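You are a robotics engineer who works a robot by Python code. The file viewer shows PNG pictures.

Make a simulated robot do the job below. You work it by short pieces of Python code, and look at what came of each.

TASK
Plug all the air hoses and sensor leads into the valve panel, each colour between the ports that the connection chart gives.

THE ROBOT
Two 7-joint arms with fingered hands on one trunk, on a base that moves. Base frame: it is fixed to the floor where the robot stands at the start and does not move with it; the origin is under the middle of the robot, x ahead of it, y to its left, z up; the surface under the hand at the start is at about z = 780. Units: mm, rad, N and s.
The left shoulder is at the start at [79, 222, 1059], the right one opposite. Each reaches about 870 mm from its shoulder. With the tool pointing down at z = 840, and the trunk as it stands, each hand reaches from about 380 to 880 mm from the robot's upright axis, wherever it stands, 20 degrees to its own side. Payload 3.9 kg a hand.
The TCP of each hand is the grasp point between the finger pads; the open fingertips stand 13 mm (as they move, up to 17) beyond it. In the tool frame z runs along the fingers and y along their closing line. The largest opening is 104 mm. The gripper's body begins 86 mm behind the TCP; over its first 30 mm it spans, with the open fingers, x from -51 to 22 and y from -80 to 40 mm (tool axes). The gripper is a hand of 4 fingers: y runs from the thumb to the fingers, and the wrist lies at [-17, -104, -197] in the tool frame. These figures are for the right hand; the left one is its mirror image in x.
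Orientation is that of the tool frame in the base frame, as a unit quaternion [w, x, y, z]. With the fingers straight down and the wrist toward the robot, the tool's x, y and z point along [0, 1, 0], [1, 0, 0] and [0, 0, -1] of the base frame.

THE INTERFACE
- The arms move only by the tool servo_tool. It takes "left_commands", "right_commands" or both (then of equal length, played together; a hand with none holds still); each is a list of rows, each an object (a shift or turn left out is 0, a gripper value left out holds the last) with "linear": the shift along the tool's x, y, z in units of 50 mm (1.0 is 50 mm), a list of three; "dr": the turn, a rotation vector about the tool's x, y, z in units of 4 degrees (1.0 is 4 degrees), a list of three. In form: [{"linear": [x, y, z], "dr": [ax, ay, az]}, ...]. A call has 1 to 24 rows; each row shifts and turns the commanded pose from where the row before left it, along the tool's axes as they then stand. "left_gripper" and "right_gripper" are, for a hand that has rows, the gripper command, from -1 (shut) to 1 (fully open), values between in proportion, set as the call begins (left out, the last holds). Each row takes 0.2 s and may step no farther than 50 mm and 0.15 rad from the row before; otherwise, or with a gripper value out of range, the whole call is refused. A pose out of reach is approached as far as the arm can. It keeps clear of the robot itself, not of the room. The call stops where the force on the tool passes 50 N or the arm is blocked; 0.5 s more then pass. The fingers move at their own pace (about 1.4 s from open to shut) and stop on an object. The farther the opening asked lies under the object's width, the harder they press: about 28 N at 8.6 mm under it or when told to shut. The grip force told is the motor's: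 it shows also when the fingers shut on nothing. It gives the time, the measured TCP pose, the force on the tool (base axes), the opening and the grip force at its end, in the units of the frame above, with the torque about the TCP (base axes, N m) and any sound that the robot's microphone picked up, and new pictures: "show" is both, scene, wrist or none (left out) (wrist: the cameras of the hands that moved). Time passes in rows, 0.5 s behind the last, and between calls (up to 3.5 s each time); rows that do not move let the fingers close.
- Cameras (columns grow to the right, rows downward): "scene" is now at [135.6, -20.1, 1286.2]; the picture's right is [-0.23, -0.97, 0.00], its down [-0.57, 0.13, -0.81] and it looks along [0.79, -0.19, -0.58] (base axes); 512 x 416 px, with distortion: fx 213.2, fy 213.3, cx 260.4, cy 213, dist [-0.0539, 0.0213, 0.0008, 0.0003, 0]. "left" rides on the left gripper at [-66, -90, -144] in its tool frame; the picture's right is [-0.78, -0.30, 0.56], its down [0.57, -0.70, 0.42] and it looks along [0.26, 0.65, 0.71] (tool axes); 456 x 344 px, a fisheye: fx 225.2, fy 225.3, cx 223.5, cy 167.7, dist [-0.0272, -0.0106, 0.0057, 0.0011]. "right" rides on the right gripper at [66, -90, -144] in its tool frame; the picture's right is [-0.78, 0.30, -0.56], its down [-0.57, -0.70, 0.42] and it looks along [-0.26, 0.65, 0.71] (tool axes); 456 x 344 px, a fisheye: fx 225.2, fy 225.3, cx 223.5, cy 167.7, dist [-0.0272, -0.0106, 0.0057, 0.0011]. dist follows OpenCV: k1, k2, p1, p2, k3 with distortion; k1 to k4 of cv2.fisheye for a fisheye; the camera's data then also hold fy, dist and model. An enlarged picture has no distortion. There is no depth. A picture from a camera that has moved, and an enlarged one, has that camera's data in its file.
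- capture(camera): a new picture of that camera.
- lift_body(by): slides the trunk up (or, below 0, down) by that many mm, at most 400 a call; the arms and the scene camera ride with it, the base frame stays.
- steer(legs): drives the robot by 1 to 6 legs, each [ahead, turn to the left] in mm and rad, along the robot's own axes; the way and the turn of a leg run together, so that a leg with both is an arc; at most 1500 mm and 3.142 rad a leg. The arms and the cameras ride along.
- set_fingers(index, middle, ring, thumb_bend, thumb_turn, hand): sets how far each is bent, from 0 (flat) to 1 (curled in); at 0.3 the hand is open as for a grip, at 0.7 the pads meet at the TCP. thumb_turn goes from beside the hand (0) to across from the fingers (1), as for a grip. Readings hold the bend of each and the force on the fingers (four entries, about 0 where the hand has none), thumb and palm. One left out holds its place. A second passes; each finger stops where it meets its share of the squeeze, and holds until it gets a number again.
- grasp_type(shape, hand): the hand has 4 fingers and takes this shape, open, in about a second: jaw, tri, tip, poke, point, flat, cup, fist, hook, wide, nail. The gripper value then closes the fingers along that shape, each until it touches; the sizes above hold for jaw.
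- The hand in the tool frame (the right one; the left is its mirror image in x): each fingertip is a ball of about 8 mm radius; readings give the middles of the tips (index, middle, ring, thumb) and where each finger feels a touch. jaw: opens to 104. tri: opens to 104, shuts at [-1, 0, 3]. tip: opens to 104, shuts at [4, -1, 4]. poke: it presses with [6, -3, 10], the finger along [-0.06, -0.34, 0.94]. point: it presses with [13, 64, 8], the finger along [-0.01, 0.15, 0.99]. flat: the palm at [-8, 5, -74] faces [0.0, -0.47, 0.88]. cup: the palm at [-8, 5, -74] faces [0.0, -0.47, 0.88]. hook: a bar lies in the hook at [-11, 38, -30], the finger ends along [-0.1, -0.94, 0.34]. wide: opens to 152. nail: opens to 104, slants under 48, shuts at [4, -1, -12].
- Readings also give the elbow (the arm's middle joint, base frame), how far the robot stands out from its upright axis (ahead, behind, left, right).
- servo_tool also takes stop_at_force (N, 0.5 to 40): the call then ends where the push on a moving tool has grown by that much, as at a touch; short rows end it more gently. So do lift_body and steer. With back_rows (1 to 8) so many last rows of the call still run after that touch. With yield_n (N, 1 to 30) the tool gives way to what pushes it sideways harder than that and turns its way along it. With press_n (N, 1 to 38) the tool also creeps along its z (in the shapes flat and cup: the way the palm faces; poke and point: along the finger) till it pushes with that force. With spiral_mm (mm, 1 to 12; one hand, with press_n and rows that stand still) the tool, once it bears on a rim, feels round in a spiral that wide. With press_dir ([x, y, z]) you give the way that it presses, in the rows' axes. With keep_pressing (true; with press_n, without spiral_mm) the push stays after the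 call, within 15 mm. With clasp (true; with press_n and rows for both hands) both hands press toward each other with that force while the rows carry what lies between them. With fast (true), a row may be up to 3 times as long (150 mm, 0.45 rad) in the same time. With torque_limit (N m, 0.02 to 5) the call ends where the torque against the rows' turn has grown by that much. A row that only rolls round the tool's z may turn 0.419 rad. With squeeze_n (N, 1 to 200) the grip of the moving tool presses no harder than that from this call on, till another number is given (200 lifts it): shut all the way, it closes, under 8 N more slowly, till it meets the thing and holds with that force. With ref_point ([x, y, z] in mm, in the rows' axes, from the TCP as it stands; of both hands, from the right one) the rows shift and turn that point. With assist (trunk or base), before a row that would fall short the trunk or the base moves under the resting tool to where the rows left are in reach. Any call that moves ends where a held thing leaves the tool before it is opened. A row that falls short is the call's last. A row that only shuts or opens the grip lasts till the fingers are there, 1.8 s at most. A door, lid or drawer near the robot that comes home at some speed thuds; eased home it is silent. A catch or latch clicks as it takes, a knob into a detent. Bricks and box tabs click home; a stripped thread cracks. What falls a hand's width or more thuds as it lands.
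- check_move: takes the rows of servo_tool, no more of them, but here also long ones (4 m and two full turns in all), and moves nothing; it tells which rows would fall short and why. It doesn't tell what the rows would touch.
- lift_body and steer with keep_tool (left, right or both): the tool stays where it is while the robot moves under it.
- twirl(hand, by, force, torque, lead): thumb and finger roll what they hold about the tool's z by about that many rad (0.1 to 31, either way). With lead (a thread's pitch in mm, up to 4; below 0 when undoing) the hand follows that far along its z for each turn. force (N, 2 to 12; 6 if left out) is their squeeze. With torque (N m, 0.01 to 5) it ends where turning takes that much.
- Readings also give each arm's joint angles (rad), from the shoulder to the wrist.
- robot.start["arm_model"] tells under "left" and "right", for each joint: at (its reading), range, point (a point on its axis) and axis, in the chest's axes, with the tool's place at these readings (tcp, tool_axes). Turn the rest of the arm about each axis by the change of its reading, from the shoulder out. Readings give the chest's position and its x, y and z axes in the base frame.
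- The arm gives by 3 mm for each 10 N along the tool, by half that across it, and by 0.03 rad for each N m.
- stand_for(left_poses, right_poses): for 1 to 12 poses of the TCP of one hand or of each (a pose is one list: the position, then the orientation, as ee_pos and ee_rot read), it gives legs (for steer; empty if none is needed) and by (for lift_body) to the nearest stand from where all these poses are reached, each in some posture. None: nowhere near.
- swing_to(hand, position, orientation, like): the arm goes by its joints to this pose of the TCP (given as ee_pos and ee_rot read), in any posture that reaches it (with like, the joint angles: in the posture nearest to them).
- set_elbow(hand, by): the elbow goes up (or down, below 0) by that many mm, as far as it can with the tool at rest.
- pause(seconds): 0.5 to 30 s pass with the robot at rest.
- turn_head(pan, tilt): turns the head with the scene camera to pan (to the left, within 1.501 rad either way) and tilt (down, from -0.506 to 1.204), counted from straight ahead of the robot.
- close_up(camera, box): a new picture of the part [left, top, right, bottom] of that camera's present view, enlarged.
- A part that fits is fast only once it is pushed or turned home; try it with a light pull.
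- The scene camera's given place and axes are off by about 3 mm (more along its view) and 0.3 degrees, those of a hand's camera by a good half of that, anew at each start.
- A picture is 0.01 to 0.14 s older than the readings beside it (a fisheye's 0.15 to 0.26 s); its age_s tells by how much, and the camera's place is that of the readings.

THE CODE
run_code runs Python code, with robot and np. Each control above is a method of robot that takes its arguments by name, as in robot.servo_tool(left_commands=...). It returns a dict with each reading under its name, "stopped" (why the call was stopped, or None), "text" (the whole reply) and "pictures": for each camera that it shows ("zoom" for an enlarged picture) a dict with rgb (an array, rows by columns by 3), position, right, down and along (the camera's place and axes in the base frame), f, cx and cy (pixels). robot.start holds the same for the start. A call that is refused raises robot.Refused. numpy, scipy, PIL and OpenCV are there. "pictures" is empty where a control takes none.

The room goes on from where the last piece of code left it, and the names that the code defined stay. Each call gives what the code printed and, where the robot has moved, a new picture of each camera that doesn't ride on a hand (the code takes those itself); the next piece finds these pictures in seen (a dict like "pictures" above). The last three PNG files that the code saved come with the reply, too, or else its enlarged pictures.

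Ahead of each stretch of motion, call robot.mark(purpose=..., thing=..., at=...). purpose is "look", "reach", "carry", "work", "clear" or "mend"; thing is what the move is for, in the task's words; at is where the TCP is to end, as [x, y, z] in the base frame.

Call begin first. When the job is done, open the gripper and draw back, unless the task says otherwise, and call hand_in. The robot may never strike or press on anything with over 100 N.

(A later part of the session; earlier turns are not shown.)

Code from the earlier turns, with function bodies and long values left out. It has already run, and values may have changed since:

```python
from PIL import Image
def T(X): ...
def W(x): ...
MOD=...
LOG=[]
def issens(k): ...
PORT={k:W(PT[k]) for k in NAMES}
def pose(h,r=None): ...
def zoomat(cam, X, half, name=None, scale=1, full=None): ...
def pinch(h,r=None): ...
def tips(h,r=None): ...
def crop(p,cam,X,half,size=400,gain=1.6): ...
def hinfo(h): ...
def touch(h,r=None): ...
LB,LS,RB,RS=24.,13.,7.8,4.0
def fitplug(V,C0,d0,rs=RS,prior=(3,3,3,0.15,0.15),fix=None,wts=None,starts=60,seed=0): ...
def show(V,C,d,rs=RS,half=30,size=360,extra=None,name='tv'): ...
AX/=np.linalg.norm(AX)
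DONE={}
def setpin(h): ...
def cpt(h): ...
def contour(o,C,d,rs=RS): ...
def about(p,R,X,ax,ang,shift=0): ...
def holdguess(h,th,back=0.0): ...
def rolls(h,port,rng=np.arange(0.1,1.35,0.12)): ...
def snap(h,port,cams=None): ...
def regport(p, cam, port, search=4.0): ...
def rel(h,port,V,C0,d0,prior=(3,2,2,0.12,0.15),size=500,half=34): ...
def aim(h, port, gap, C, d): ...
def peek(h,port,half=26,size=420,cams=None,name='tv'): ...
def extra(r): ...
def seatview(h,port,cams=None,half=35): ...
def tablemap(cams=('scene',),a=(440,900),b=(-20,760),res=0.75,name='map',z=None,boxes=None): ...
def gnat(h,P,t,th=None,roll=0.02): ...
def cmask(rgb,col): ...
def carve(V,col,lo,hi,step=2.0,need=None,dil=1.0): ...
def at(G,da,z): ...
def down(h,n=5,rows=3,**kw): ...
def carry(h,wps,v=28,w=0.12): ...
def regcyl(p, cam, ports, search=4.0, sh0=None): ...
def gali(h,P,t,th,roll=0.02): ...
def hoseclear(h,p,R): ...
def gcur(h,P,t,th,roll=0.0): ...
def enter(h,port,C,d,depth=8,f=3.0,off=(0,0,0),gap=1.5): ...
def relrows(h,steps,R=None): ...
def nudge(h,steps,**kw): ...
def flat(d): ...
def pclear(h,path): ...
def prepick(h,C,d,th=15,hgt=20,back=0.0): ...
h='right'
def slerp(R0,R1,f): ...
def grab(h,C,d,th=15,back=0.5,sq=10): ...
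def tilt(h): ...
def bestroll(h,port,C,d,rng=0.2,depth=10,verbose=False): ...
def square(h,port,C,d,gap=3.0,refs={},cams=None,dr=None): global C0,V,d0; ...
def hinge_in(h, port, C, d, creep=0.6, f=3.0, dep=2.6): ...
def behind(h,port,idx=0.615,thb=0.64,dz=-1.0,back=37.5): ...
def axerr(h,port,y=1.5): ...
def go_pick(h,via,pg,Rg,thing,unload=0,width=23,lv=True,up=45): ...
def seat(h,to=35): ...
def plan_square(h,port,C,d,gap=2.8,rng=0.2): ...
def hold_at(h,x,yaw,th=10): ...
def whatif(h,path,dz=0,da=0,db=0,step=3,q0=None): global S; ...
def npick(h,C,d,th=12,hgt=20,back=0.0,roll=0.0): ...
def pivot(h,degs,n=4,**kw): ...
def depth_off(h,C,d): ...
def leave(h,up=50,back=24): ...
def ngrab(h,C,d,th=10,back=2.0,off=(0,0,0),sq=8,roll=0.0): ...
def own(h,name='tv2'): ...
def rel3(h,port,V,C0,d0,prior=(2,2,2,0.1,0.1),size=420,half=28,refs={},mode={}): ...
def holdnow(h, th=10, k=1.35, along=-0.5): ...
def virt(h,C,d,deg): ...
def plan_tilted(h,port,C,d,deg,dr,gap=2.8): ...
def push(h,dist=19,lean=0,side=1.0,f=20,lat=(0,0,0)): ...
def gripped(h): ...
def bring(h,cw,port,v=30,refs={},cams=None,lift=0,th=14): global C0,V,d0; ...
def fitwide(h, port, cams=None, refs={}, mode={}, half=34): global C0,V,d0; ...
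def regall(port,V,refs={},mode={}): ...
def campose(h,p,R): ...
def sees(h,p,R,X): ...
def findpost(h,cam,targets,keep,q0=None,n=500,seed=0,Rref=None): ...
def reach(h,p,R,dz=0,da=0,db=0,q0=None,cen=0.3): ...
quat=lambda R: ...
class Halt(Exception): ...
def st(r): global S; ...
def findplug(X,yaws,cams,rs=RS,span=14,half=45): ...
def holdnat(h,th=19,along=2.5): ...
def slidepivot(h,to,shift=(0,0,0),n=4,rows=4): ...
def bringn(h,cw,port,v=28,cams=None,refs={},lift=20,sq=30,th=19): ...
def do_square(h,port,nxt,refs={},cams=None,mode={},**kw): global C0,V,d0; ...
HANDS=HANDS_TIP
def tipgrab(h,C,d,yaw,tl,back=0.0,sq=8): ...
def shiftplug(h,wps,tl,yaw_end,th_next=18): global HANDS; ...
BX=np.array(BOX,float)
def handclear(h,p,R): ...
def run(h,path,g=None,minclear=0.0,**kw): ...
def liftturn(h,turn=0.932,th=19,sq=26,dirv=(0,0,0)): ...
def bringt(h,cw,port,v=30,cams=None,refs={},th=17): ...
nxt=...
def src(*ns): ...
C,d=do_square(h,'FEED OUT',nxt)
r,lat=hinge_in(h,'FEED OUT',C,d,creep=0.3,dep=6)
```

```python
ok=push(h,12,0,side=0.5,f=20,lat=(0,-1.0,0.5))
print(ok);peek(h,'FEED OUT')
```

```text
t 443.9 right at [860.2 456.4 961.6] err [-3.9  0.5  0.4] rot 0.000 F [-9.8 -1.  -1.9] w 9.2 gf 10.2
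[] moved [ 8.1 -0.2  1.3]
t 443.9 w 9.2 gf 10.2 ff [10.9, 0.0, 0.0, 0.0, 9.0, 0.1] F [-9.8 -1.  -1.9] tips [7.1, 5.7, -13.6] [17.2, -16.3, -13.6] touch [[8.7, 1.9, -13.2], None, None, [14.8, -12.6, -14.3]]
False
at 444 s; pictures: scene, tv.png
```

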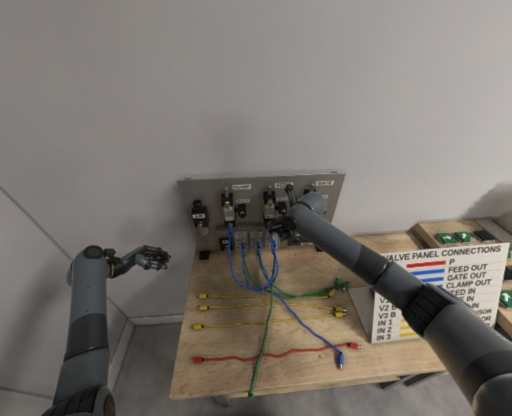

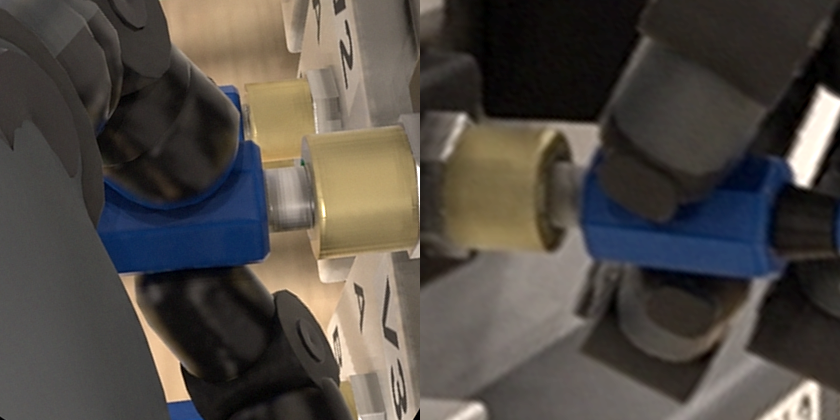

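```python
print({k:v for k,v in S.items() if k.startswith('right') and ('bend' in k or 'finger' in k)})
for L in LOG[::-1]:
    k=[k for k in L if k.startswith('right') and 'bend' in k]
    if k and L['right_fingertips'][0][2]>-2 and abs(L['right_fingertips'][3][0]-8)<4 and L['right_fingertips'][0][1]<24:
        print(L['time'],L[k[0]],L['right_fingertips'][0],L['right_fingertips'][3],L['right_finger forces'],T(L['right_force']))
```

```text
[0.66, 1.0, 1.0, 0.74, 0.97] [7.7, 12.1, 4.6] [7.4, -2.7, -0.2] [3.8, 0.0, 0.0, 0.0, 6.6, 0.0] [-4.6  1.8 -3.2]
199.2 [0.64, 1.0, 1.0, 0.67, 0.99] [7.9, 14.4, 4.6] [6.1, -2.1, -1.0] [14.0, 0.1, 0.0, 0.0, 3.8, 0.1] [-15.    1.9  -3.7]
198.1 [0.63, 1.0, 1.0, 0.75, 0.98] [7.6, 15.2, 5.2] [6.7, -1.6, -1.5] [8.4, 0.0, 0.1, 0.1, 8.5, 0.1] [-16.8   1.4  -0.4]
196.4 [0.63, 1.0, 1.0, 0.75, 0.97] [7.6, 15.2, 5.2] [7.4, -1.5, -0.6] [5.0, 0.1, 0.0, 0.0, 5.6, 0.0] [-6.1 -0.3 -1.1]
195.3 [0.62, 1.0, 1.0, 0.75, 1.0] [7.6, 15.2, 5.2] [6.2, -1.0, -2.1] [4.0, 0.1, 0.0, 0.0, 5.0, 0.0] [-3.5  0.6  0. ]
192.6 [0.63, 1.0, 1.0, 0.73, 0.98] [8.8, 20.1, 1.4] [8.3, 5.4, -3.9] [3.1, 0.0, 0.0, 0.0, 8.3, 0.0] [-7.2  5.9  0.5]
191.8 [0.62, 1.0, 1.0, 0.73, 1.0] [9.2, 21.9, 1.3] [7.3, 5.0, -4.3] [8.1, 0.1, 0.0, 0.0, 12.4, 0.1] [-23.4   2.1  -1.3]
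189.4 [0.65, 1.0, 1.0, 0.7, 0.96] [7.9, 15.3, 2.1] [10.2, -3.1, 0.3] [0.1, 0.0, 0.1, 0.0, 2.0, 0.0] [1.4 2.2 1.7]
188.1 [0.61, 1.0, 1.0, 0.62, 0.95] [9.5, 19.6, 3.6] [8.3, -18.2, 3.0] [0.0, 0.0, 0.0, 0.1, 0.1, 0.0] [0.5 0.7 0. ]
187.6 [0.61, 1.0, 1.0, 0.62, 0.95] [9.5, 19.6, 3.6] [8.3, -18.2, 3.0] [0.0, 0.1, 0.0, 0.0, 0.0, 0.1] [0.5 1.1 0.4]
186.5 [0.61, 1.0, 1.0, 0.62, 0.95] [8.7, 20.4, 3.9] [8.3, -18.2, 3.0] [0.0, 0.0, 0.0, 0.0, 0.0, 0.0] [0.3 0.1 0.2]
185.4 [0.7, 1.0, 1.0, 0.68, 0.97] [7.0, 7.1, 4.2] [7.4, -12.2, 2.7] [6.9, 0.0, 0.1, 0.1, 6.2, 0.0] [ 0.5 -2.4  3.9]
162.6 [0.66, 1.0, 1.0, 0.7, 0.96] [8.2, 15.7, 2.6] [9.2, -3.5, 0.9] [0.8, 0.1, 0.0, 0.0, 0.7, 0.0] [-7.9  1.1  0.1]
162.1 [0.66, 1.0, 1.0, 0.7, 0.97] [8.2, 15.7, 2.6] [9.2, -3.5, 0.9] [3.1, 0.0, 0.0, 0.0, 3.4, 0.0] [-25.3   0.3   0.6]
160.6 [0.67, 1.0, 1.0, 0.73, 0.96] [7.6, 13.5, 2.9] [9.0, -4.7, 0.7] [0.0, 0.0, 0.0, 0.1, 0.1, 0.0] [ 0.6 -0.   0.5]
159.8 [0.6, 1.0, 1.0, 0.64, 0.96] [9.4, 20.8, 4.2] [8.2, -17.6, 3.7] [0.1, 0.0, 0.0, 0.0, 0.0, 0.1] [-0.3 -0.7  0.4]
158.7 [0.6, 1.0, 1.0, 0.64, 0.96] [9.4, 20.8, 4.2] [8.2, -17.6, 3.7] [0.0, 0.0, 0.0, 0.1, 0.1, 0.1] [-0.5  0.2 -0.7]
157.8 [0.64, 1.0, 1.0, 0.68, 0.95] [8.1, 13.7, 5.6] [9.4, -10.0, 3.1] [11.8, 0.1, 0.0, 0.0, 11.5, 0.1] [-5.1 -0.7  1. ]
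157.3 [0.64, 1.0, 1.0, 0.68, 0.96] [8.1, 13.7, 5.6] [9.1, -10.2, 2.7] [12.2, 0.0, 0.0, 0.0, 12.2, 0.0] [-12.3  -0.1  -0.1]
156.2 [0.63, 1.0, 1.0, 0.68, 0.96] [8.1, 15.0, 5.0] [9.1, -10.2, 2.7] [12.3, 0.0, 0.0, 0.1, 12.5, 0.1] [-7.7  0.1 -0.4]
155.0 [0.66, 1.0, 1.0, 0.66, 0.95] [8.3, 11.7, 4.9] [10.1, -13.6, 2.5] [12.9, 0.0, 0.0, 0.1, 11.5, 0.1] [-8.7 -0.2 -0.4]
154.3 [0.66, 1.0, 1.0, 0.65, 0.97] [8.3, 11.7, 4.9] [7.3, -14.2, 2.1] [12.8, 0.0, 0.0, 0.0, 12.6, 0.0] [-3.8  0.2 -0.4]
153.3 [0.66, 1.0, 1.0, 0.65, 0.96] [8.3, 11.7, 4.9] [8.7, -12.7, 2.1] [12.0, 0.0, 0.1, 0.0, 12.4, 0.0] [-0.8  0.1  1.1]
151.6 [0.66, 1.0, 1.0, 0.65, 0.96] [8.3, 11.7, 4.9] [8.7, -12.7, 2.1] [12.1, 0.0, 0.0, 0.0, 12.2, 0.1] [-0.1 -0.1 -0.4]
150.3 [0.66, 1.0, 1.0, 0.65, 0.96] [8.3, 11.7, 4.9] [8.7, -12.7, 2.1] [12.1, 0.1, 0.0, 0.0, 12.2, 0.1] [ 0.  -0.5 -0.3]
146.0 [0.67, 1.0, 1.0, 0.65, 0.97] [7.3, 10.7, 5.1] [6.2, -14.4, 3.1] [16.8, 0.0, 0.1, 0.0, 13.5, 0.0] [-2.4 -0.4  3.5]
135.3 [0.64, 1.0, 1.0, 0.58, 0.94] [6.8, 14.6, 3.5] [9.4, -27.0, 3.0] [0.0, 0.2, 0.0, 0.0, 5.1, 0.0] [-2.4 -0.2  6. ]
134.0 [0.64, 1.0, 1.0, 0.59, 0.95] [6.8, 14.6, 3.5] [7.9, -27.1, 3.1] [0.0, 0.0, 0.0, 0.1, 0.1, 0.1] [-0.6 -0.8  0.6]
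132.5 [0.64, 1.0, 1.0, 0.59, 0.95] [6.8, 14.6, 3.5] [7.9, -27.1, 3.1] [0.0, 0.1, 0.1, 0.1, 0.0, 0.1] [-0.3 -0.3 -1.1]
129.5 [0.64, 1.0, 1.0, 0.6, 0.95] [6.8, 14.6, 3.5] [7.9, -27.1, 3.1] [0.1, 0.1, 0.0, 0.0, 0.0, 0.0] [ 1.  -0.3  0. ]
128.5 [0.71, 1.0, 1.0, 0.69, 0.96] [6.7, 4.6, 2.1] [9.0, -7.9, 1.6] [0.1, 0.0, 0.0, 0.0, 0.0, 0.1] [ 0.7 -1.1 -0.3]
125.9 [0.67, 1.0, 1.0, 0.68, 0.96] [8.0, 10.7, 5.4] [7.7, -15.1, 4.0] [8.6, 0.0, 0.0, 0.0, 8.9, 0.0] [ 0.8  0.3 -0.1]
125.2 [0.67, 1.0, 1.0, 0.68, 0.97] [8.0, 10.7, 5.4] [7.3, -15.0, 4.7] [8.8, 0.0, 0.1, 0.0, 9.0, 0.0] [-1.9  0.2 -0.2]
123.2 [0.67, 1.0, 1.0, 0.68, 0.94] [8.0, 10.7, 5.4] [11.2, -15.1, 3.8] [9.3, 0.0, 0.0, 0.1, 9.4, 0.0] [-0.5  0.2  1. ]
121.5 [0.67, 1.0, 1.0, 0.68, 0.94] [8.0, 10.7, 5.4] [11.2, -15.1, 3.8] [9.2, 0.0, 0.0, 0.0, 9.6, 0.0] [ 0.2 -0.6  0.2]
113.5 [0.66, 1.0, 1.0, 0.68, 0.95] [8.0, 10.7, 5.4] [9.5, -14.6, 4.1] [9.3, 0.0, 0.0, 0.1, 8.8, 0.0] [-0.2  0.1 -0.1]
100.8 [0.7, 1.0, 1.0, 0.72, 0.97] [7.9, 12.1, 1.8] [9.5, -4.6, 1.0] [24.1, 0.0, 0.1, 0.1, 12.7, 0.0] [-17.1  -1.8   0.2]
99.1 [0.69, 1.0, 1.0, 0.69, 0.97] [7.5, 12.5, 1.5] [8.0, -5.2, 1.0] [8.3, 0.0, 0.1, 0.1, 6.8, 0.0] [-26.2  -0.6   0.4]
97.6 [0.68, 1.0, 1.0, 0.69, 0.96] [7.5, 12.5, 1.5] [9.0, -5.9, 0.9] [4.1, 0.0, 0.0, 0.1, 4.7, 0.0] [-17.7   0.7   0.3]
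96.1 [0.68, 1.0, 1.0, 0.71, 0.95] [7.7, 13.6, 2.3] [11.5, -4.9, 1.1] [2.7, 0.1, 0.0, 0.1, 2.7, 0.0] [-2.7 -0.8 -1. ]
95.2 [0.67, 1.0, 1.0, 0.71, 0.95] [8.1, 13.8, 2.4] [10.9, -2.7, 0.6] [3.3, 0.0, 0.1, 0.0, 3.3, 0.1] [-3.1  0.  -0.5]
94.5 [0.68, 1.0, 1.0, 0.71, 0.95] [7.8, 12.7, 2.6] [11.1, -5.1, 0.9] [2.1, 0.1, 0.0, 0.0, 3.6, 0.0] [-1.8  1.7  1.3]
93.4 [0.62, 1.0, 1.0, 0.64, 0.94] [8.3, 16.9, 3.7] [10.5, -19.5, 4.0] [0.0, 0.1, 0.0, 0.0, 0.0, 0.0] [ 0.1 -0.2  0.3]
92.3 [0.62, 1.0, 1.0, 0.63, 0.94] [8.3, 16.9, 3.7] [10.5, -19.5, 4.0] [0.0, 0.0, 0.1, 0.1, 0.1, 0.0] [-0.5 -0.2  0. ]
91.1 [0.64, 1.0, 1.0, 0.68, 0.99] [7.4, 16.2, 2.9] [5.1, -9.0, 1.9] [14.8, 0.1, 0.0, 0.0, 17.9, 0.0] [0.6 2.4 2.6]
90.4 [0.64, 1.0, 1.0, 0.68, 0.99] [7.4, 16.2, 2.9] [5.1, -9.0, 1.9] [14.9, 0.0, 0.0, 0.0, 17.1, 0.0] [5.3 2.6 1. ]
89.5 [0.65, 1.0, 1.0, 0.68, 0.99] [7.4, 16.2, 2.9] [5.1, -9.0, 1.9] [15.2, 0.1, 0.0, 0.0, 17.6, 0.1] [-1.   1.7  1.9]
86.1 [0.65, 1.0, 1.0, 0.68, 0.97] [8.5, 14.7, 2.6] [8.0, -10.1, 3.8] [14.9, 0.0, 0.0, 0.0, 18.9, 0.0] [-0.7  3.9  2.4]
85.1 [0.62, 1.0, 1.0, 0.59, 0.95] [8.3, 18.2, 3.8] [9.3, -22.1, 3.5] [0.1, 0.1, 0.0, 0.0, 0.0, 0.0] [-0.6  0.5  0.4]
83.7 [0.62, 1.0, 1.0, 0.59, 0.95] [8.3, 18.2, 3.8] [9.3, -22.1, 3.5] [0.0, 0.0, 0.0, 0.0, 0.1, 0.1] [-0.5 -0.2 -0.5]
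80.2 [0.66, 1.0, 1.0, 0.68, 0.98] [8.6, 11.4, 4.9] [6.2, -10.2, 3.3] [13.2, 0.1, 0.0, 0.0, 16.3, 0.0] [-10.5   1.9   0.2]
79.0 [0.66, 1.0, 1.0, 0.68, 0.95] [8.6, 11.4, 4.9] [8.5, -10.7, 3.2] [12.7, 0.1, 0.0, 0.0, 15.4, 0.0] [2.1 2.5 2.1]
78.1 [0.68, 1.0, 1.0, 0.67, 0.96] [7.9, 10.0, 4.4] [9.3, -12.5, 3.0] [7.6, 0.0, 0.0, 0.2, 7.6, 0.1] [2.  0.3 0.5]
77.4 [0.68, 1.0, 1.0, 0.67, 0.94] [8.3, 9.8, 3.8] [11.1, -12.3, 2.6] [6.2, 0.0, 0.0, 0.1, 6.3, 0.1] [ 1.2  0.4 -0.7]
75.6 [0.68, 1.0, 1.0, 0.67, 0.93] [8.0, 11.3, 3.8] [11.5, -12.3, 2.9] [6.6, 0.0, 0.0, 0.1, 6.5, 0.1] [ 0.2 -0.5  0.6]
74.3 [0.68, 1.0, 1.0, 0.67, 0.93] [8.0, 11.3, 3.8] [11.5, -12.3, 2.9] [6.6, 0.1, 0.1, 0.0, 6.4, 0.1] [-0.1 -0.1 -1.3]
68.8 [0.68, 1.0, 1.0, 0.67, 0.93] [8.0, 11.3, 3.8] [11.5, -12.3, 2.9] [5.7, 0.0, 0.0, 0.0, 5.7, 0.0] [-0.1  0.4  0.7]
40.1 [0.64, 1.0, 1.0, 0.66, 0.97] [8.4, 16.8, 3.9] [8.0, -10.6, 2.3] [5.2, 0.0, 0.1, 0.0, 4.8, 0.1] [ 0.4  0.3 -0.2]
36.8 [0.64, 1.0, 1.0, 0.66, 0.97] [8.4, 16.8, 3.9] [8.0, -10.6, 2.3] [5.2, 0.0, 0.1, 0.0, 5.1, 0.1] [-0.1  0.  -0.1]
35.4 [0.64, 1.0, 1.0, 0.65, 0.96] [8.0, 15.8, 4.1] [8.1, -11.1, 1.7] [6.1, 0.0, 0.0, 0.0, 5.8, 0.0] [-0.7  0.3  0. ]
34.2 [0.65, 1.0, 1.0, 0.65, 0.97] [8.0, 15.7, 3.3] [8.1, -11.1, 1.7] [9.8, 0.0, 0.0, 0.0, 6.5, 0.1] [-0.3  0.1  2.4]
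32.9 [0.64, 1.0, 1.0, 0.6, 0.95] [8.1, 16.5, 3.7] [8.9, -17.2, 0.4] [3.3, 0.1, 0.0, 0.1, 0.1, 0.1] [1.6 0.5 2.8]
31.4 [0.63, 1.0, 1.0, 0.61, 0.95] [8.2, 16.4, 4.1] [7.2, -19.9, 2.7] [0.0, 0.1, 0.0, 0.0, 13.5, 0.0] [-4. -0. 14.]
30.1 [0.63, 1.0, 1.0, 0.62, 0.94] [8.2, 16.4, 4.1] [10.0, -19.1, 3.4] [0.0, 0.0, 0.0, 0.1, 0.0, 0.1] [-0.7 -1.7  8.7]
29.4 [0.63, 1.0, 1.0, 0.62, 0.95] [8.2, 16.4, 4.1] [9.7, -18.2, 2.4] [0.1, 0.0, 0.1, 0.0, 0.1, 0.0] [-0.1 -0.3  1.3]
27.6 [0.63, 1.0, 1.0, 0.62, 0.95] [8.2, 16.4, 4.1] [9.7, -18.2, 2.4] [0.0, 0.1, 0.0, 0.1, 0.0, 0.0] [ 0.7  0.1 -0.4]
26.7 [0.62, 1.0, 1.0, 0.6, 0.95] [7.9, 18.0, 4.4] [9.4, -22.9, 2.9] [0.0, 0.1, 0.0, 0.1, 0.0, 0.0] [ 0.4 -0.3  0.4]
25.2 [0.71, 1.0, 1.0, 0.67, 0.96] [7.2, 4.6, 2.6] [9.1, -8.1, 0.2] [0.0, 0.1, 0.1, 0.0, 0.0, 0.0] [ 0.  -0.4 -0.3]
at 444 s; pictures: none, as the robot has not moved
```

```python
kb=[k for k in S if k.startswith('right') and 'bend' in k][0]
print(kb,S[kb])
tt=S[kb][4]
st(robot.set_fingers(hand=h,thumb_turn=min(1.0,tt+0.045)));hinfo(h);print(S[kb]);peek(h,'FEED OUT')
```

```text
right_bend [0.76, 1.0, 1.0, 0.5, 0.87]
t 444.8 w 9.3 gf 13.3 ff [13.9, 0.1, 0.0, 0.0, 12.9, 0.1] F [-5.3 -1.5 -1. ] tips [7.8, 7.5, -12.7] [12.4, -17.7, -14.3] touch [[9.9, 1.3, -12.2], None, None, [11.4, -13.5, -14.4]]
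[0.76, 1.0, 1.0, 0.5, 0.91]
at 445 s; pictures: scene, tv.png
```

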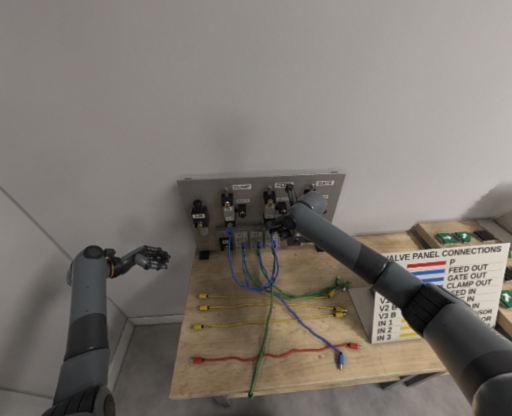

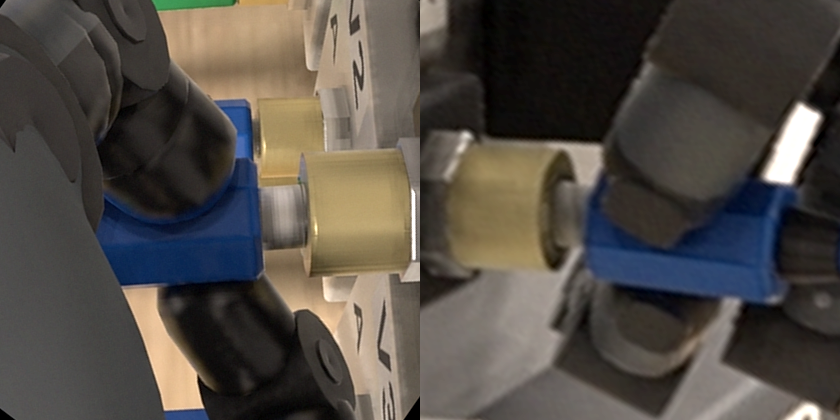

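```python
st(robot.set_fingers(hand=h,thumb_turn=0.965));hinfo(h);print(S[kb])
ok=push(h,8,0,side=1.0,f=20)
print(ok);peek(h,'FEED OUT')
```

```text
t 445.7 w 9.6 gf 16.0 ff [15.8, 0.1, 0.1, 0.0, 16.2, 0.0] F [-0.3 -1.2  1.2] tips [8.0, 8.2, -11.9] [10.0, -15.6, -14.6] touch [[9.1, 4.0, -11.5], None, None, [8.5, -12.7, -12.7]]
[0.75, 1.0, 1.0, 0.5, 0.94]
Traceback (most recent call last):
  File "code232", line 2, in <module>
    ok=push(h,8,0,side=1.0,f=20)
  File "code180", line 6, in push
    r=run(h,pa,stop_at_force=f);print([x[:60] for x in extra(r)],'moved',T(pose(h)[0]-p));hinfo(h);return any('snap' in x or 'click' in x for x in extra(r))
  File "code220", line 14, in run
    if m[0]<min(minclear,c0-1): raise Halt('clearance %s at row %d'%(m,c.index(m)))
                                ^^^^^^^^^^^^^^^^^^^^^^^^^^^^^^^^^^^^^^^^^^^^^^^^^^^
Halt: clearance (-4.3, 'box450/0') at row 2
at 446 s; pictures: scene
```

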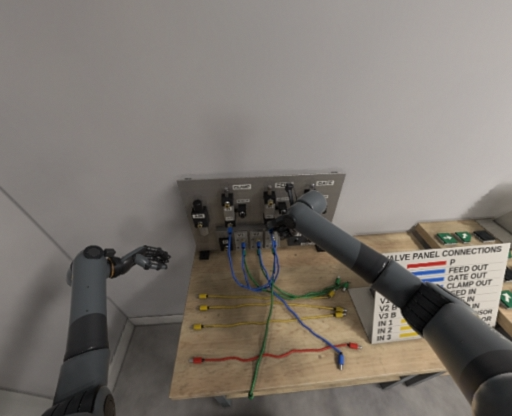

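```python
p,R=pose(h)
for x in HANDS: print(np.round(x[0]),x[1],T(p+R@np.array(x[0])).round())
print(BX); print(handclear(h,p,R))
for dr in (-0.2,-0.1,0,0.1,0.2): print(dr,handclear(h,*about(p,R,PORT['FEED OUT'],AX,dr,AX*7)))
cam=p+R@np.array(HANDS[0][0])
ims=[crop(zoomat(c,cam,70),c,cam,60,480)[0] for c in ('scene','left')]
Image.fromarray(np.hstack(ims)).save('tv2.png');peek(h,'FEED OUT')
```

```text
[  9  26 -17] 10 [883. 429. 957.]
[ 11  34 -36] 10 [886. 410. 963.]
[ 12  28 -65] 13 [882. 390. 984.]
[-33  28 -27] 10 [845. 412. 944.]
[-31   0 -27] 10 [835. 428. 965.]
[-11  30 -22] 10 [866. 419. 949.]
[-38  22 -68] 13 [834. 381. 970.]
[-13  -5 -95] 36 [ 842.  379. 1015.]
[  3 -33 -19] 11 [852. 459. 998.]
[  2 -47 -45] 14 [ 842.  446. 1022.]
[  0 -50 -70] 18 [ 837.  427. 1038.]
[  68  -95 -150] 17 [ 871.  399. 1143.]
[ -17  -60 -140] 42 [ 811.  372. 1078.]
[-36  26 -48] 10 [839. 396. 957.]
[-11  28 -45] 10 [863. 402. 963.]
[[ 896.   595.5   19.   958.  1094. ]
 [ 905.   595.5    8.  1094.  1135. ]
 [ 896.   547.5   14.  1010.  1042. ]
 [ 905.   569.5   10.  1018.  1034. ]
 [ 896.   450.6   19.   958.  1094. ]
 [ 905.   450.6    8.  1094.  1135. ]
 [ 896.   402.6   14.  1010.  1042. ]
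 [ 905.   424.6   10.  1018.  1034. ]
 [ 896.   306.    19.   958.  1094. ]
 [ 905.   306.     8.  1094.  1135. ]
 [ 896.   258.    14.  1010.  1042. ]
 [ 905.   280.    10.  1018.  1034. ]
 [ 896.   700.    26.   972.  1075. ]
 [ 896.   700.    16.   920.   972. ]
 [ 896.   525.   130.   815.   945. ]
 [ 896.   285.    95.   825.   925. ]]
(3.6, 'box450/0')
-0.2 (-3.2, 'FEED SENSOR/7')
-0.1 (-2.3, 'box450/0')
0 (-3.1, 'box450/0')
0.1 (-2.9, 'box450/0')
0.2 (-1.9, 'box450/0')
at 446 s; pictures: tv2.png, tv.png
```

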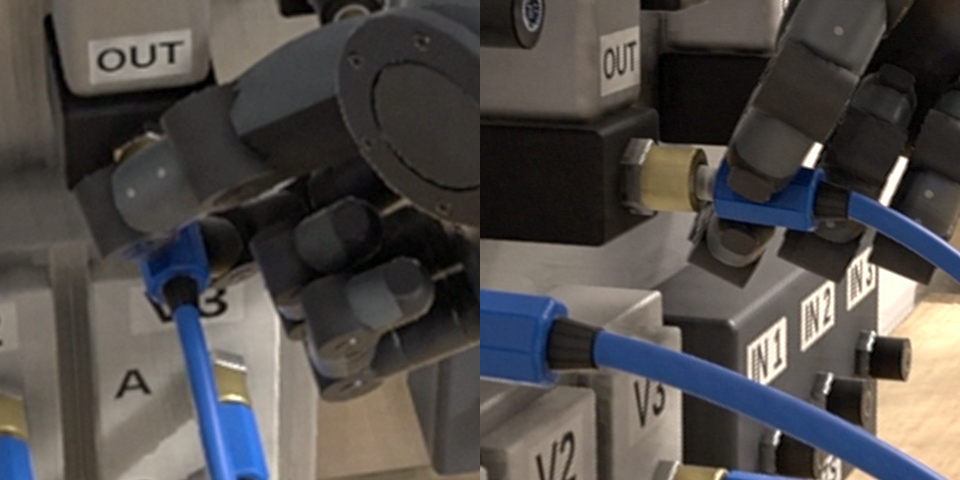

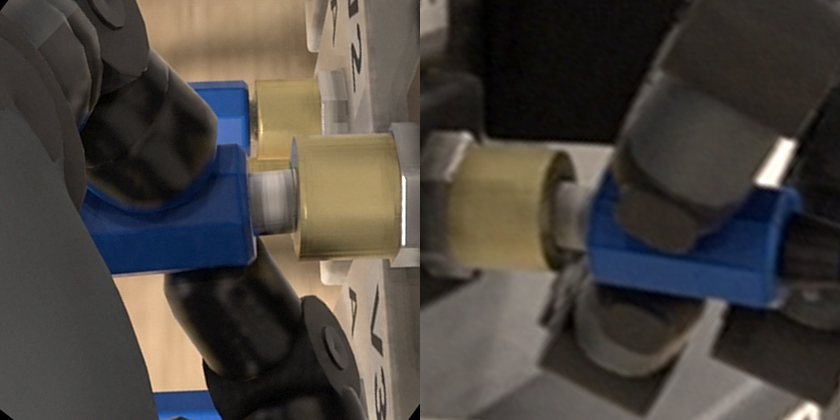

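```python
def pushturn(h,dist,yaw=0,lean=0,side=0,f=20,lat=(0,0,0),go=True,minclear=-1.5):
    p,R=pose(h);Xp=pinch(h);u=-R[:,2];u=u-AX*(u@AX);u/=np.linalg.norm(u);w=np.cross(u,-AX)
    ty=-R[:,1];ty=ty-AX*(ty@AX);ty/=np.linalg.norm(ty);n=max(3,int(np.ceil(dist/3.2)));pa=[]
    for i in range(1,n+1):
        k=min(1,i/3);q=about(p,R,Xp,-u,np.radians(yaw)*k*(1 if h=='right' else -1));pa.append(about(*q,Xp,w,np.radians(lean)*k,AX*dist*i/n+ty*side*k+W(np.array(lat,float))*k))
    print([handclear(h,*x) for x in pa],'ax in tool',pa[-1][1].T@AX)
    if not go: return pa
    r=run(h,pa,stop_at_force=f,minclear=minclear);print([x[:60] for x in extra(r)],'moved',T(pose(h)[0]-p));hinfo(h);return any('snap' in x or 'click' in x for x in extra(r))
for y,l in ((11,0),(11,5),(13,7)):
    pa=pushturn(h,8,y,l,0.5,go=False)
```

```text
[(2.8, 'box450/0'), (1.7, 'FEED SENSOR/7'), (-1.1, 'FEED SENSOR/7')] ax in tool [1.  0.3 0.1]
[(3.0, 'box450/0'), (2.5, 'box450/0'), (1.9, 'box450/0')] ax in tool [1.  0.3 0.2]
[(3.4, 'box450/0'), (3.3, 'box450/0'), (3.1, 'box450/0')] ax in tool [1.  0.2 0.2]
at 446 s; pictures: none, as the robot has not moved
```

```python
ok=pushturn(h,9,12,6,0.5,f=21)
print(ok);peek(h,'FEED OUT')
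```

```text
[(2.9, 'box450/0'), (2.2, 'box450/0'), (1.6, 'box450/0')] ax in tool [1.  0.2 0.2]
t 446.7 right at [867.1 457.1 963.6] err [-6.9 -0.2  0.5] rot 0.007 F [-9.4 -1.3  1.5] w 9.7 gf 13.5
[] moved [2.2 1.3 1.6]
t 446.7 w 9.7 gf 13.5 ff [13.1, 0.0, 0.0, 0.1, 14.5, 0.0] F [-9.4 -1.3  1.5] tips [8.0, 8.2, -11.9] [5.5, -16.4, -13.8] touch [[8.6, 3.3, -12.0], None, None, [5.1, -11.7, -14.0]]
False
at 447 s; pictures: scene, tv.png
```

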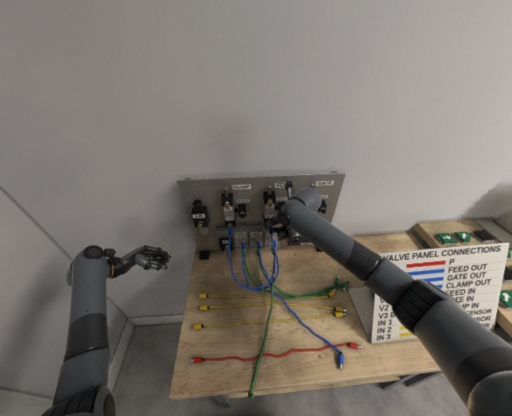

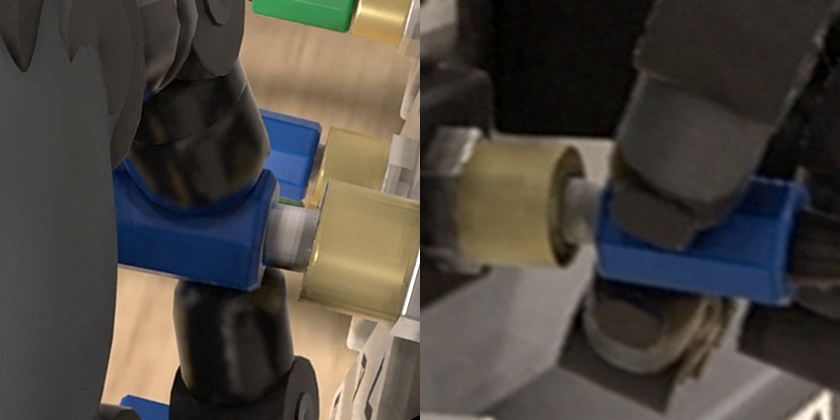

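```python
robot.mark(purpose='work',thing='push the blue plug home in FEED OUT from behind its shoulder',at=(PORT['FEED OUT']-AX*40).tolist())
nudge(h,[(-3,0,0)])
st(robot.set_fingers(hand=h,index=0.615,thumb_bend=0.63,thumb_turn=0.92));hinfo(h)
p,R=pose(h);cl=np.array([9.5,2.0,2.5]);dx=T(PORT['FEED OUT']-(p+R@cl))+[-40,0,-1.0];print(dx)
nudge(h,[dx*[0.4,0.25,0.25],dx*[0.4,0.45,0.45],dx*[0.2,0.3,0.3]])
peek(h,'FEED OUT',half=45,size=480)
```

```text
moved [-0.3  0.  -0.1] cpt [866.8 451.  959.9] []
t 447.2 w 10.0 gf 13.2 ff [12.4, 0.0, 0.0, 0.0, 13.6, 0.1] F [-4.1 -2.   3.4] tips [8.0, 8.2, -11.9] [6.4, -16.5, -13.6] touch [[8.7, 2.9, -12.0], None, None, [5.7, -12.0, -13.8]]
t 448.4 w 16.3 gf 0.4 ff [0.0, 0.0, 0.1, 0.1, 2.7, 0.0] F [-0.9  1.8  2.3] tips [9.1, 19.9, -0.9] [11.0, -10.8, 1.0] touch [None, None, None, [10.1, -10.7, -12.2]]
[-37.6  -8.7  11.3]
moved [-35.8  -9.9  10.1] cpt [850.7 459.7 984.6] []
t 449.5 w 16.2 gf 0.2 ff [0.0, 0.0, 0.1, 0.0, 0.7, 0.0] F [-0.7  1.   0.2] tips [8.6, 23.4, 0.8] [11.6, -9.1, 0.6] touch [None, None, None, [13.1, -0.7, 1.2]]
at 450 s; pictures: scene, tv.png
```

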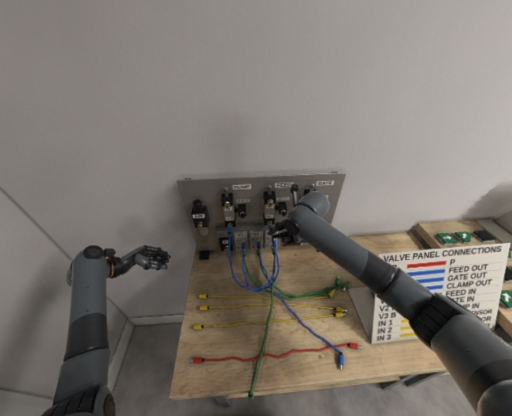

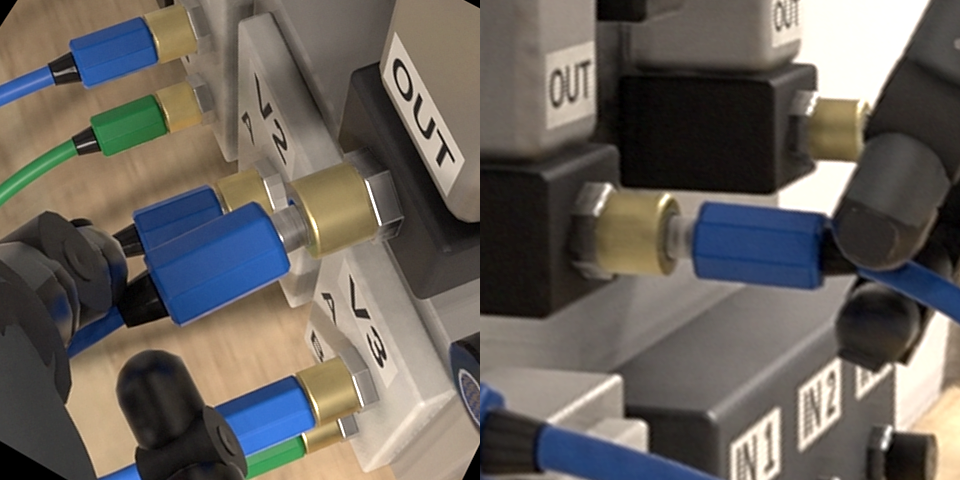

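```python
st(robot.set_fingers(hand=h,index=0.695,thumb_bend=0.635,thumb_turn=0.92));hinfo(h);print(S[kb])
def plugfit(h,port,out=5.0,cams=None):
    V={c:z for c in (cams or (h,'left' if h=='right' else 'right')) for z in [zoomat(c,PORT[port]-AX*18,42)] if z is not None}
    V2=regall(port,V);rs=3.0 if issens(port) else RS
    C,d,sc=fitplug(V2,PORT[port]-AX*(13+out),AX,rs=rs,prior=(2.5,1.5,1.5,0.08,0.08));show(V2,C,d,rs=rs,size=480,half=36,extra=PORT[port])
    print('axis',np.array2string(T(d),precision=3),'tip-port',T(C+25*d-PORT[port]),'shoulder-port',T(C-13*d-PORT[port]),sc);return C,d
C,d=plugfit(h,'FEED OUT')
print(tips(h)[[0,3]]-T(PORT['FEED OUT']), T(pinch(h)-PORT['FEED OUT']),touch(h))
```

```text
t 450.8 w 13.8 gf 0.0 ff [0.1, 0.0, 0.0, 0.0, 0.0, 0.0] F [ 0.8 -1.2  0.9] tips [7.8, 10.0, 3.6] [9.8, -20.2, 2.9] touch None
[0.7, 1.0, 1.0, 0.63, 0.94]
right cyl [ 2.  -0.4  0.3] 0.73 ring [-3.9  2.3  0. ] 0.67 cyl
left cyl [-0.8 -0.4  0.5] 0.82 ring [-4.3 -1.3 -0.6] 0.46 cyl
axis [ 0.999 -0.037  0.034] tip-port [ 6.6 -0.1 -0.1] shoulder-port [-31.3   1.3  -1.4] [0.5 0.5]
[[-37.4  -5.3  -9.6]
 [-42.8  12.6  14.2]] [-40.1   3.6   2.3] []
at 451 s; pictures: scene, tv.png
```

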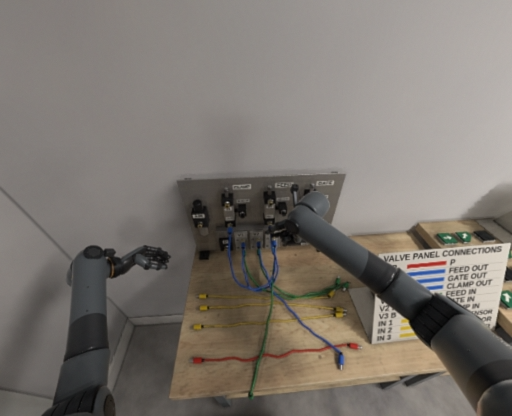

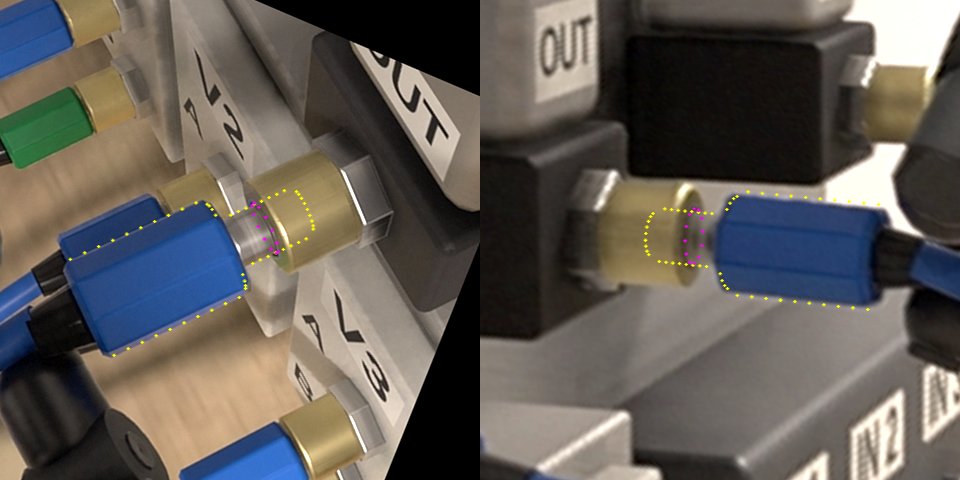

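```python
st(robot.set_fingers(hand=h,index=0.69,thumb_bend=0.70,thumb_turn=0.895));hinfo(h);print(S[kb])
tp=tips(h)[[0,3]]-T(PORT['FEED OUT']);print(tp)
e=T(C-13*d-pinch(h));print(e)
e[0]=0
ok=pushturn(h,15,0,0,0,f=24,lat=np.clip(e*0.6,-1.5,1.5));print(ok);peek(h,'FEED OUT',half=36)
```

```text
t 452.1 w 6.8 gf 0.5 ff [0.2, 0.0, 0.0, 0.0, 1.0, 0.0] F [ 0.1 -0.9  1.7] tips [7.9, 10.3, 3.6] [13.2, -10.5, 3.1] touch [None, None, None, [12.8, -4.1, 4.2]]
[0.68, 1.0, 1.0, 0.7, 0.92]
[[-37.8  -5.1  -9.4]
 [-37.8   7.2   8.2]]
[ 6.5  0.2 -0.9]
[(31.4, 'FEED OUT/0'), (29.0, 'FEED OUT/0'), (26.7, 'FEED OUT/0'), (24.5, 'FEED OUT/0'), (22.4, 'FEED OUT/0')] ax in tool [1.  0.2 0.2]
t 453.4 right at [837.7 449.6 974.3] err [-10.4   0.3   0.1] rot 0.006 F [-16.3   0.3   1.2] w 5.9 gf 9.1
[] moved [ 4.6  0.4 -0.4]
t 453.4 w 5.9 gf 9.1 ff [8.3, 0.0, 0.0, 0.0, 10.1, 0.0] F [-16.3   0.3   1.2] tips [7.9, 10.3, 3.6] [12.9, -11.5, 3.4] touch [[10.8, 5.9, 2.8], None, None, [15.5, -5.0, 5.9]]
False
at 453 s; pictures: scene, tv.png
```

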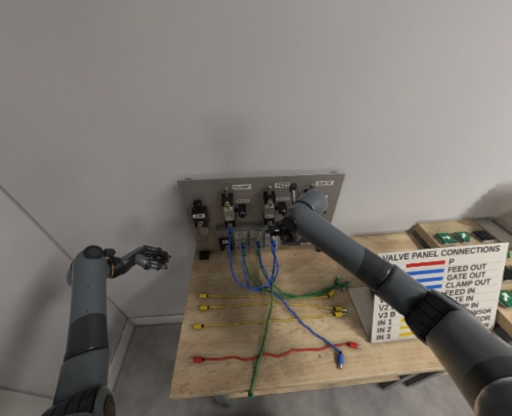

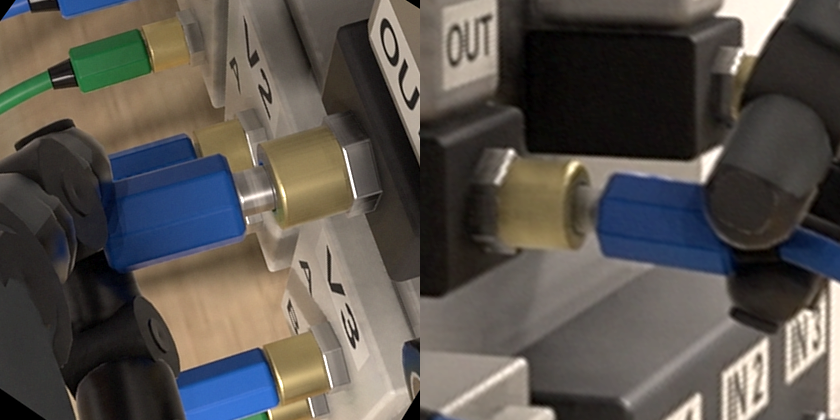

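```python
C,d=plugfit(h,'FEED OUT');print(T(pinch(h)-PORT['FEED OUT']),cpt(h)-T(PORT['FEED OUT']),S[h+'_joint angles'],MOD[h]['rng'].round(2).tolist())
```

```text
right cyl [3.  0.7 0.8] 0.68 ring [-5.3 -0.6 -1.1] 0.58 cyl
left cyl [-0.8 -0.4  0.5] 0.84 ring [-4.3 -1.2 -1.6] 0.51 cyl
axis [ 0.998 -0.044  0.045] tip-port [ 4.7  0.2 -0.8] shoulder-port [-33.2   1.9  -2.5] [0.5 0.4]
[-33.5   1.9  -0.8] [-43.8  -0.5  -0.1] [0.663, 0.572, -0.682, 1.607, 0.862, -1.342, 2.283] [[-1.15, 2.97], [-0.4, 2.57], [-2.57, 2.57], [0.03, 2.51], [-2.86, 2.86], [-2.01, 2.01], [-3.0, 3.0]]
at 453 s; pictures: tv.png
```

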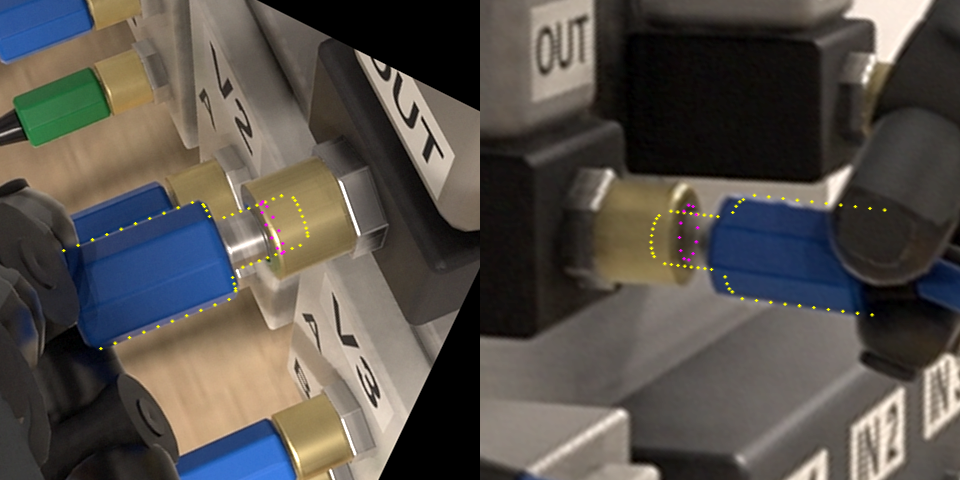

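```python
r=nudge(h,[(1.5,-0.9,1.2),(2,-0.9,1.2),(2,0,0)],stop_at_force=12);peek(h,'FEED OUT',half=36)
```

```text
moved [ 9.5 -3.2 -0.3] cpt [846.4 449.8 974.4] ['heard: snap']
t 454.5 w 11.7 gf 3.1 ff [4.1, 0.0, 0.1, 0.0, 1.9, 0.1] F [-5.1 -0.8 -2.7] tips [8.0, 10.7, 5.1] [11.2, -15.7, 3.2] touch [[10.4, 5.1, 6.3], None, None, [14.0, -9.1, 3.4]]
at 455 s; pictures: scene, tv.png
```

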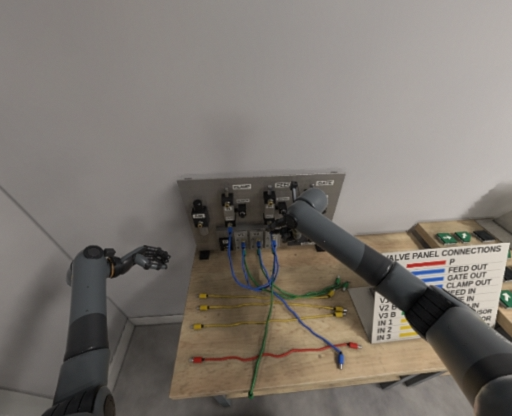

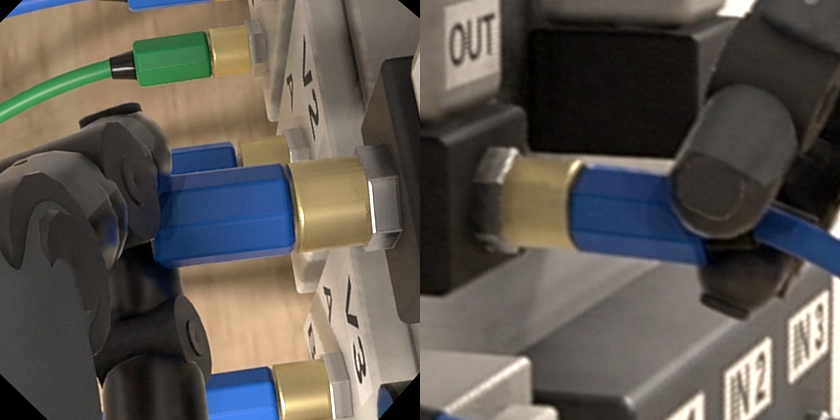

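```python
DONE['FEED OUT']='b2'
tablemap(cams=('scene',),a=(400,900),b=(100,760),res=0.65)
```

```text
at 455 s; pictures: map.png
```

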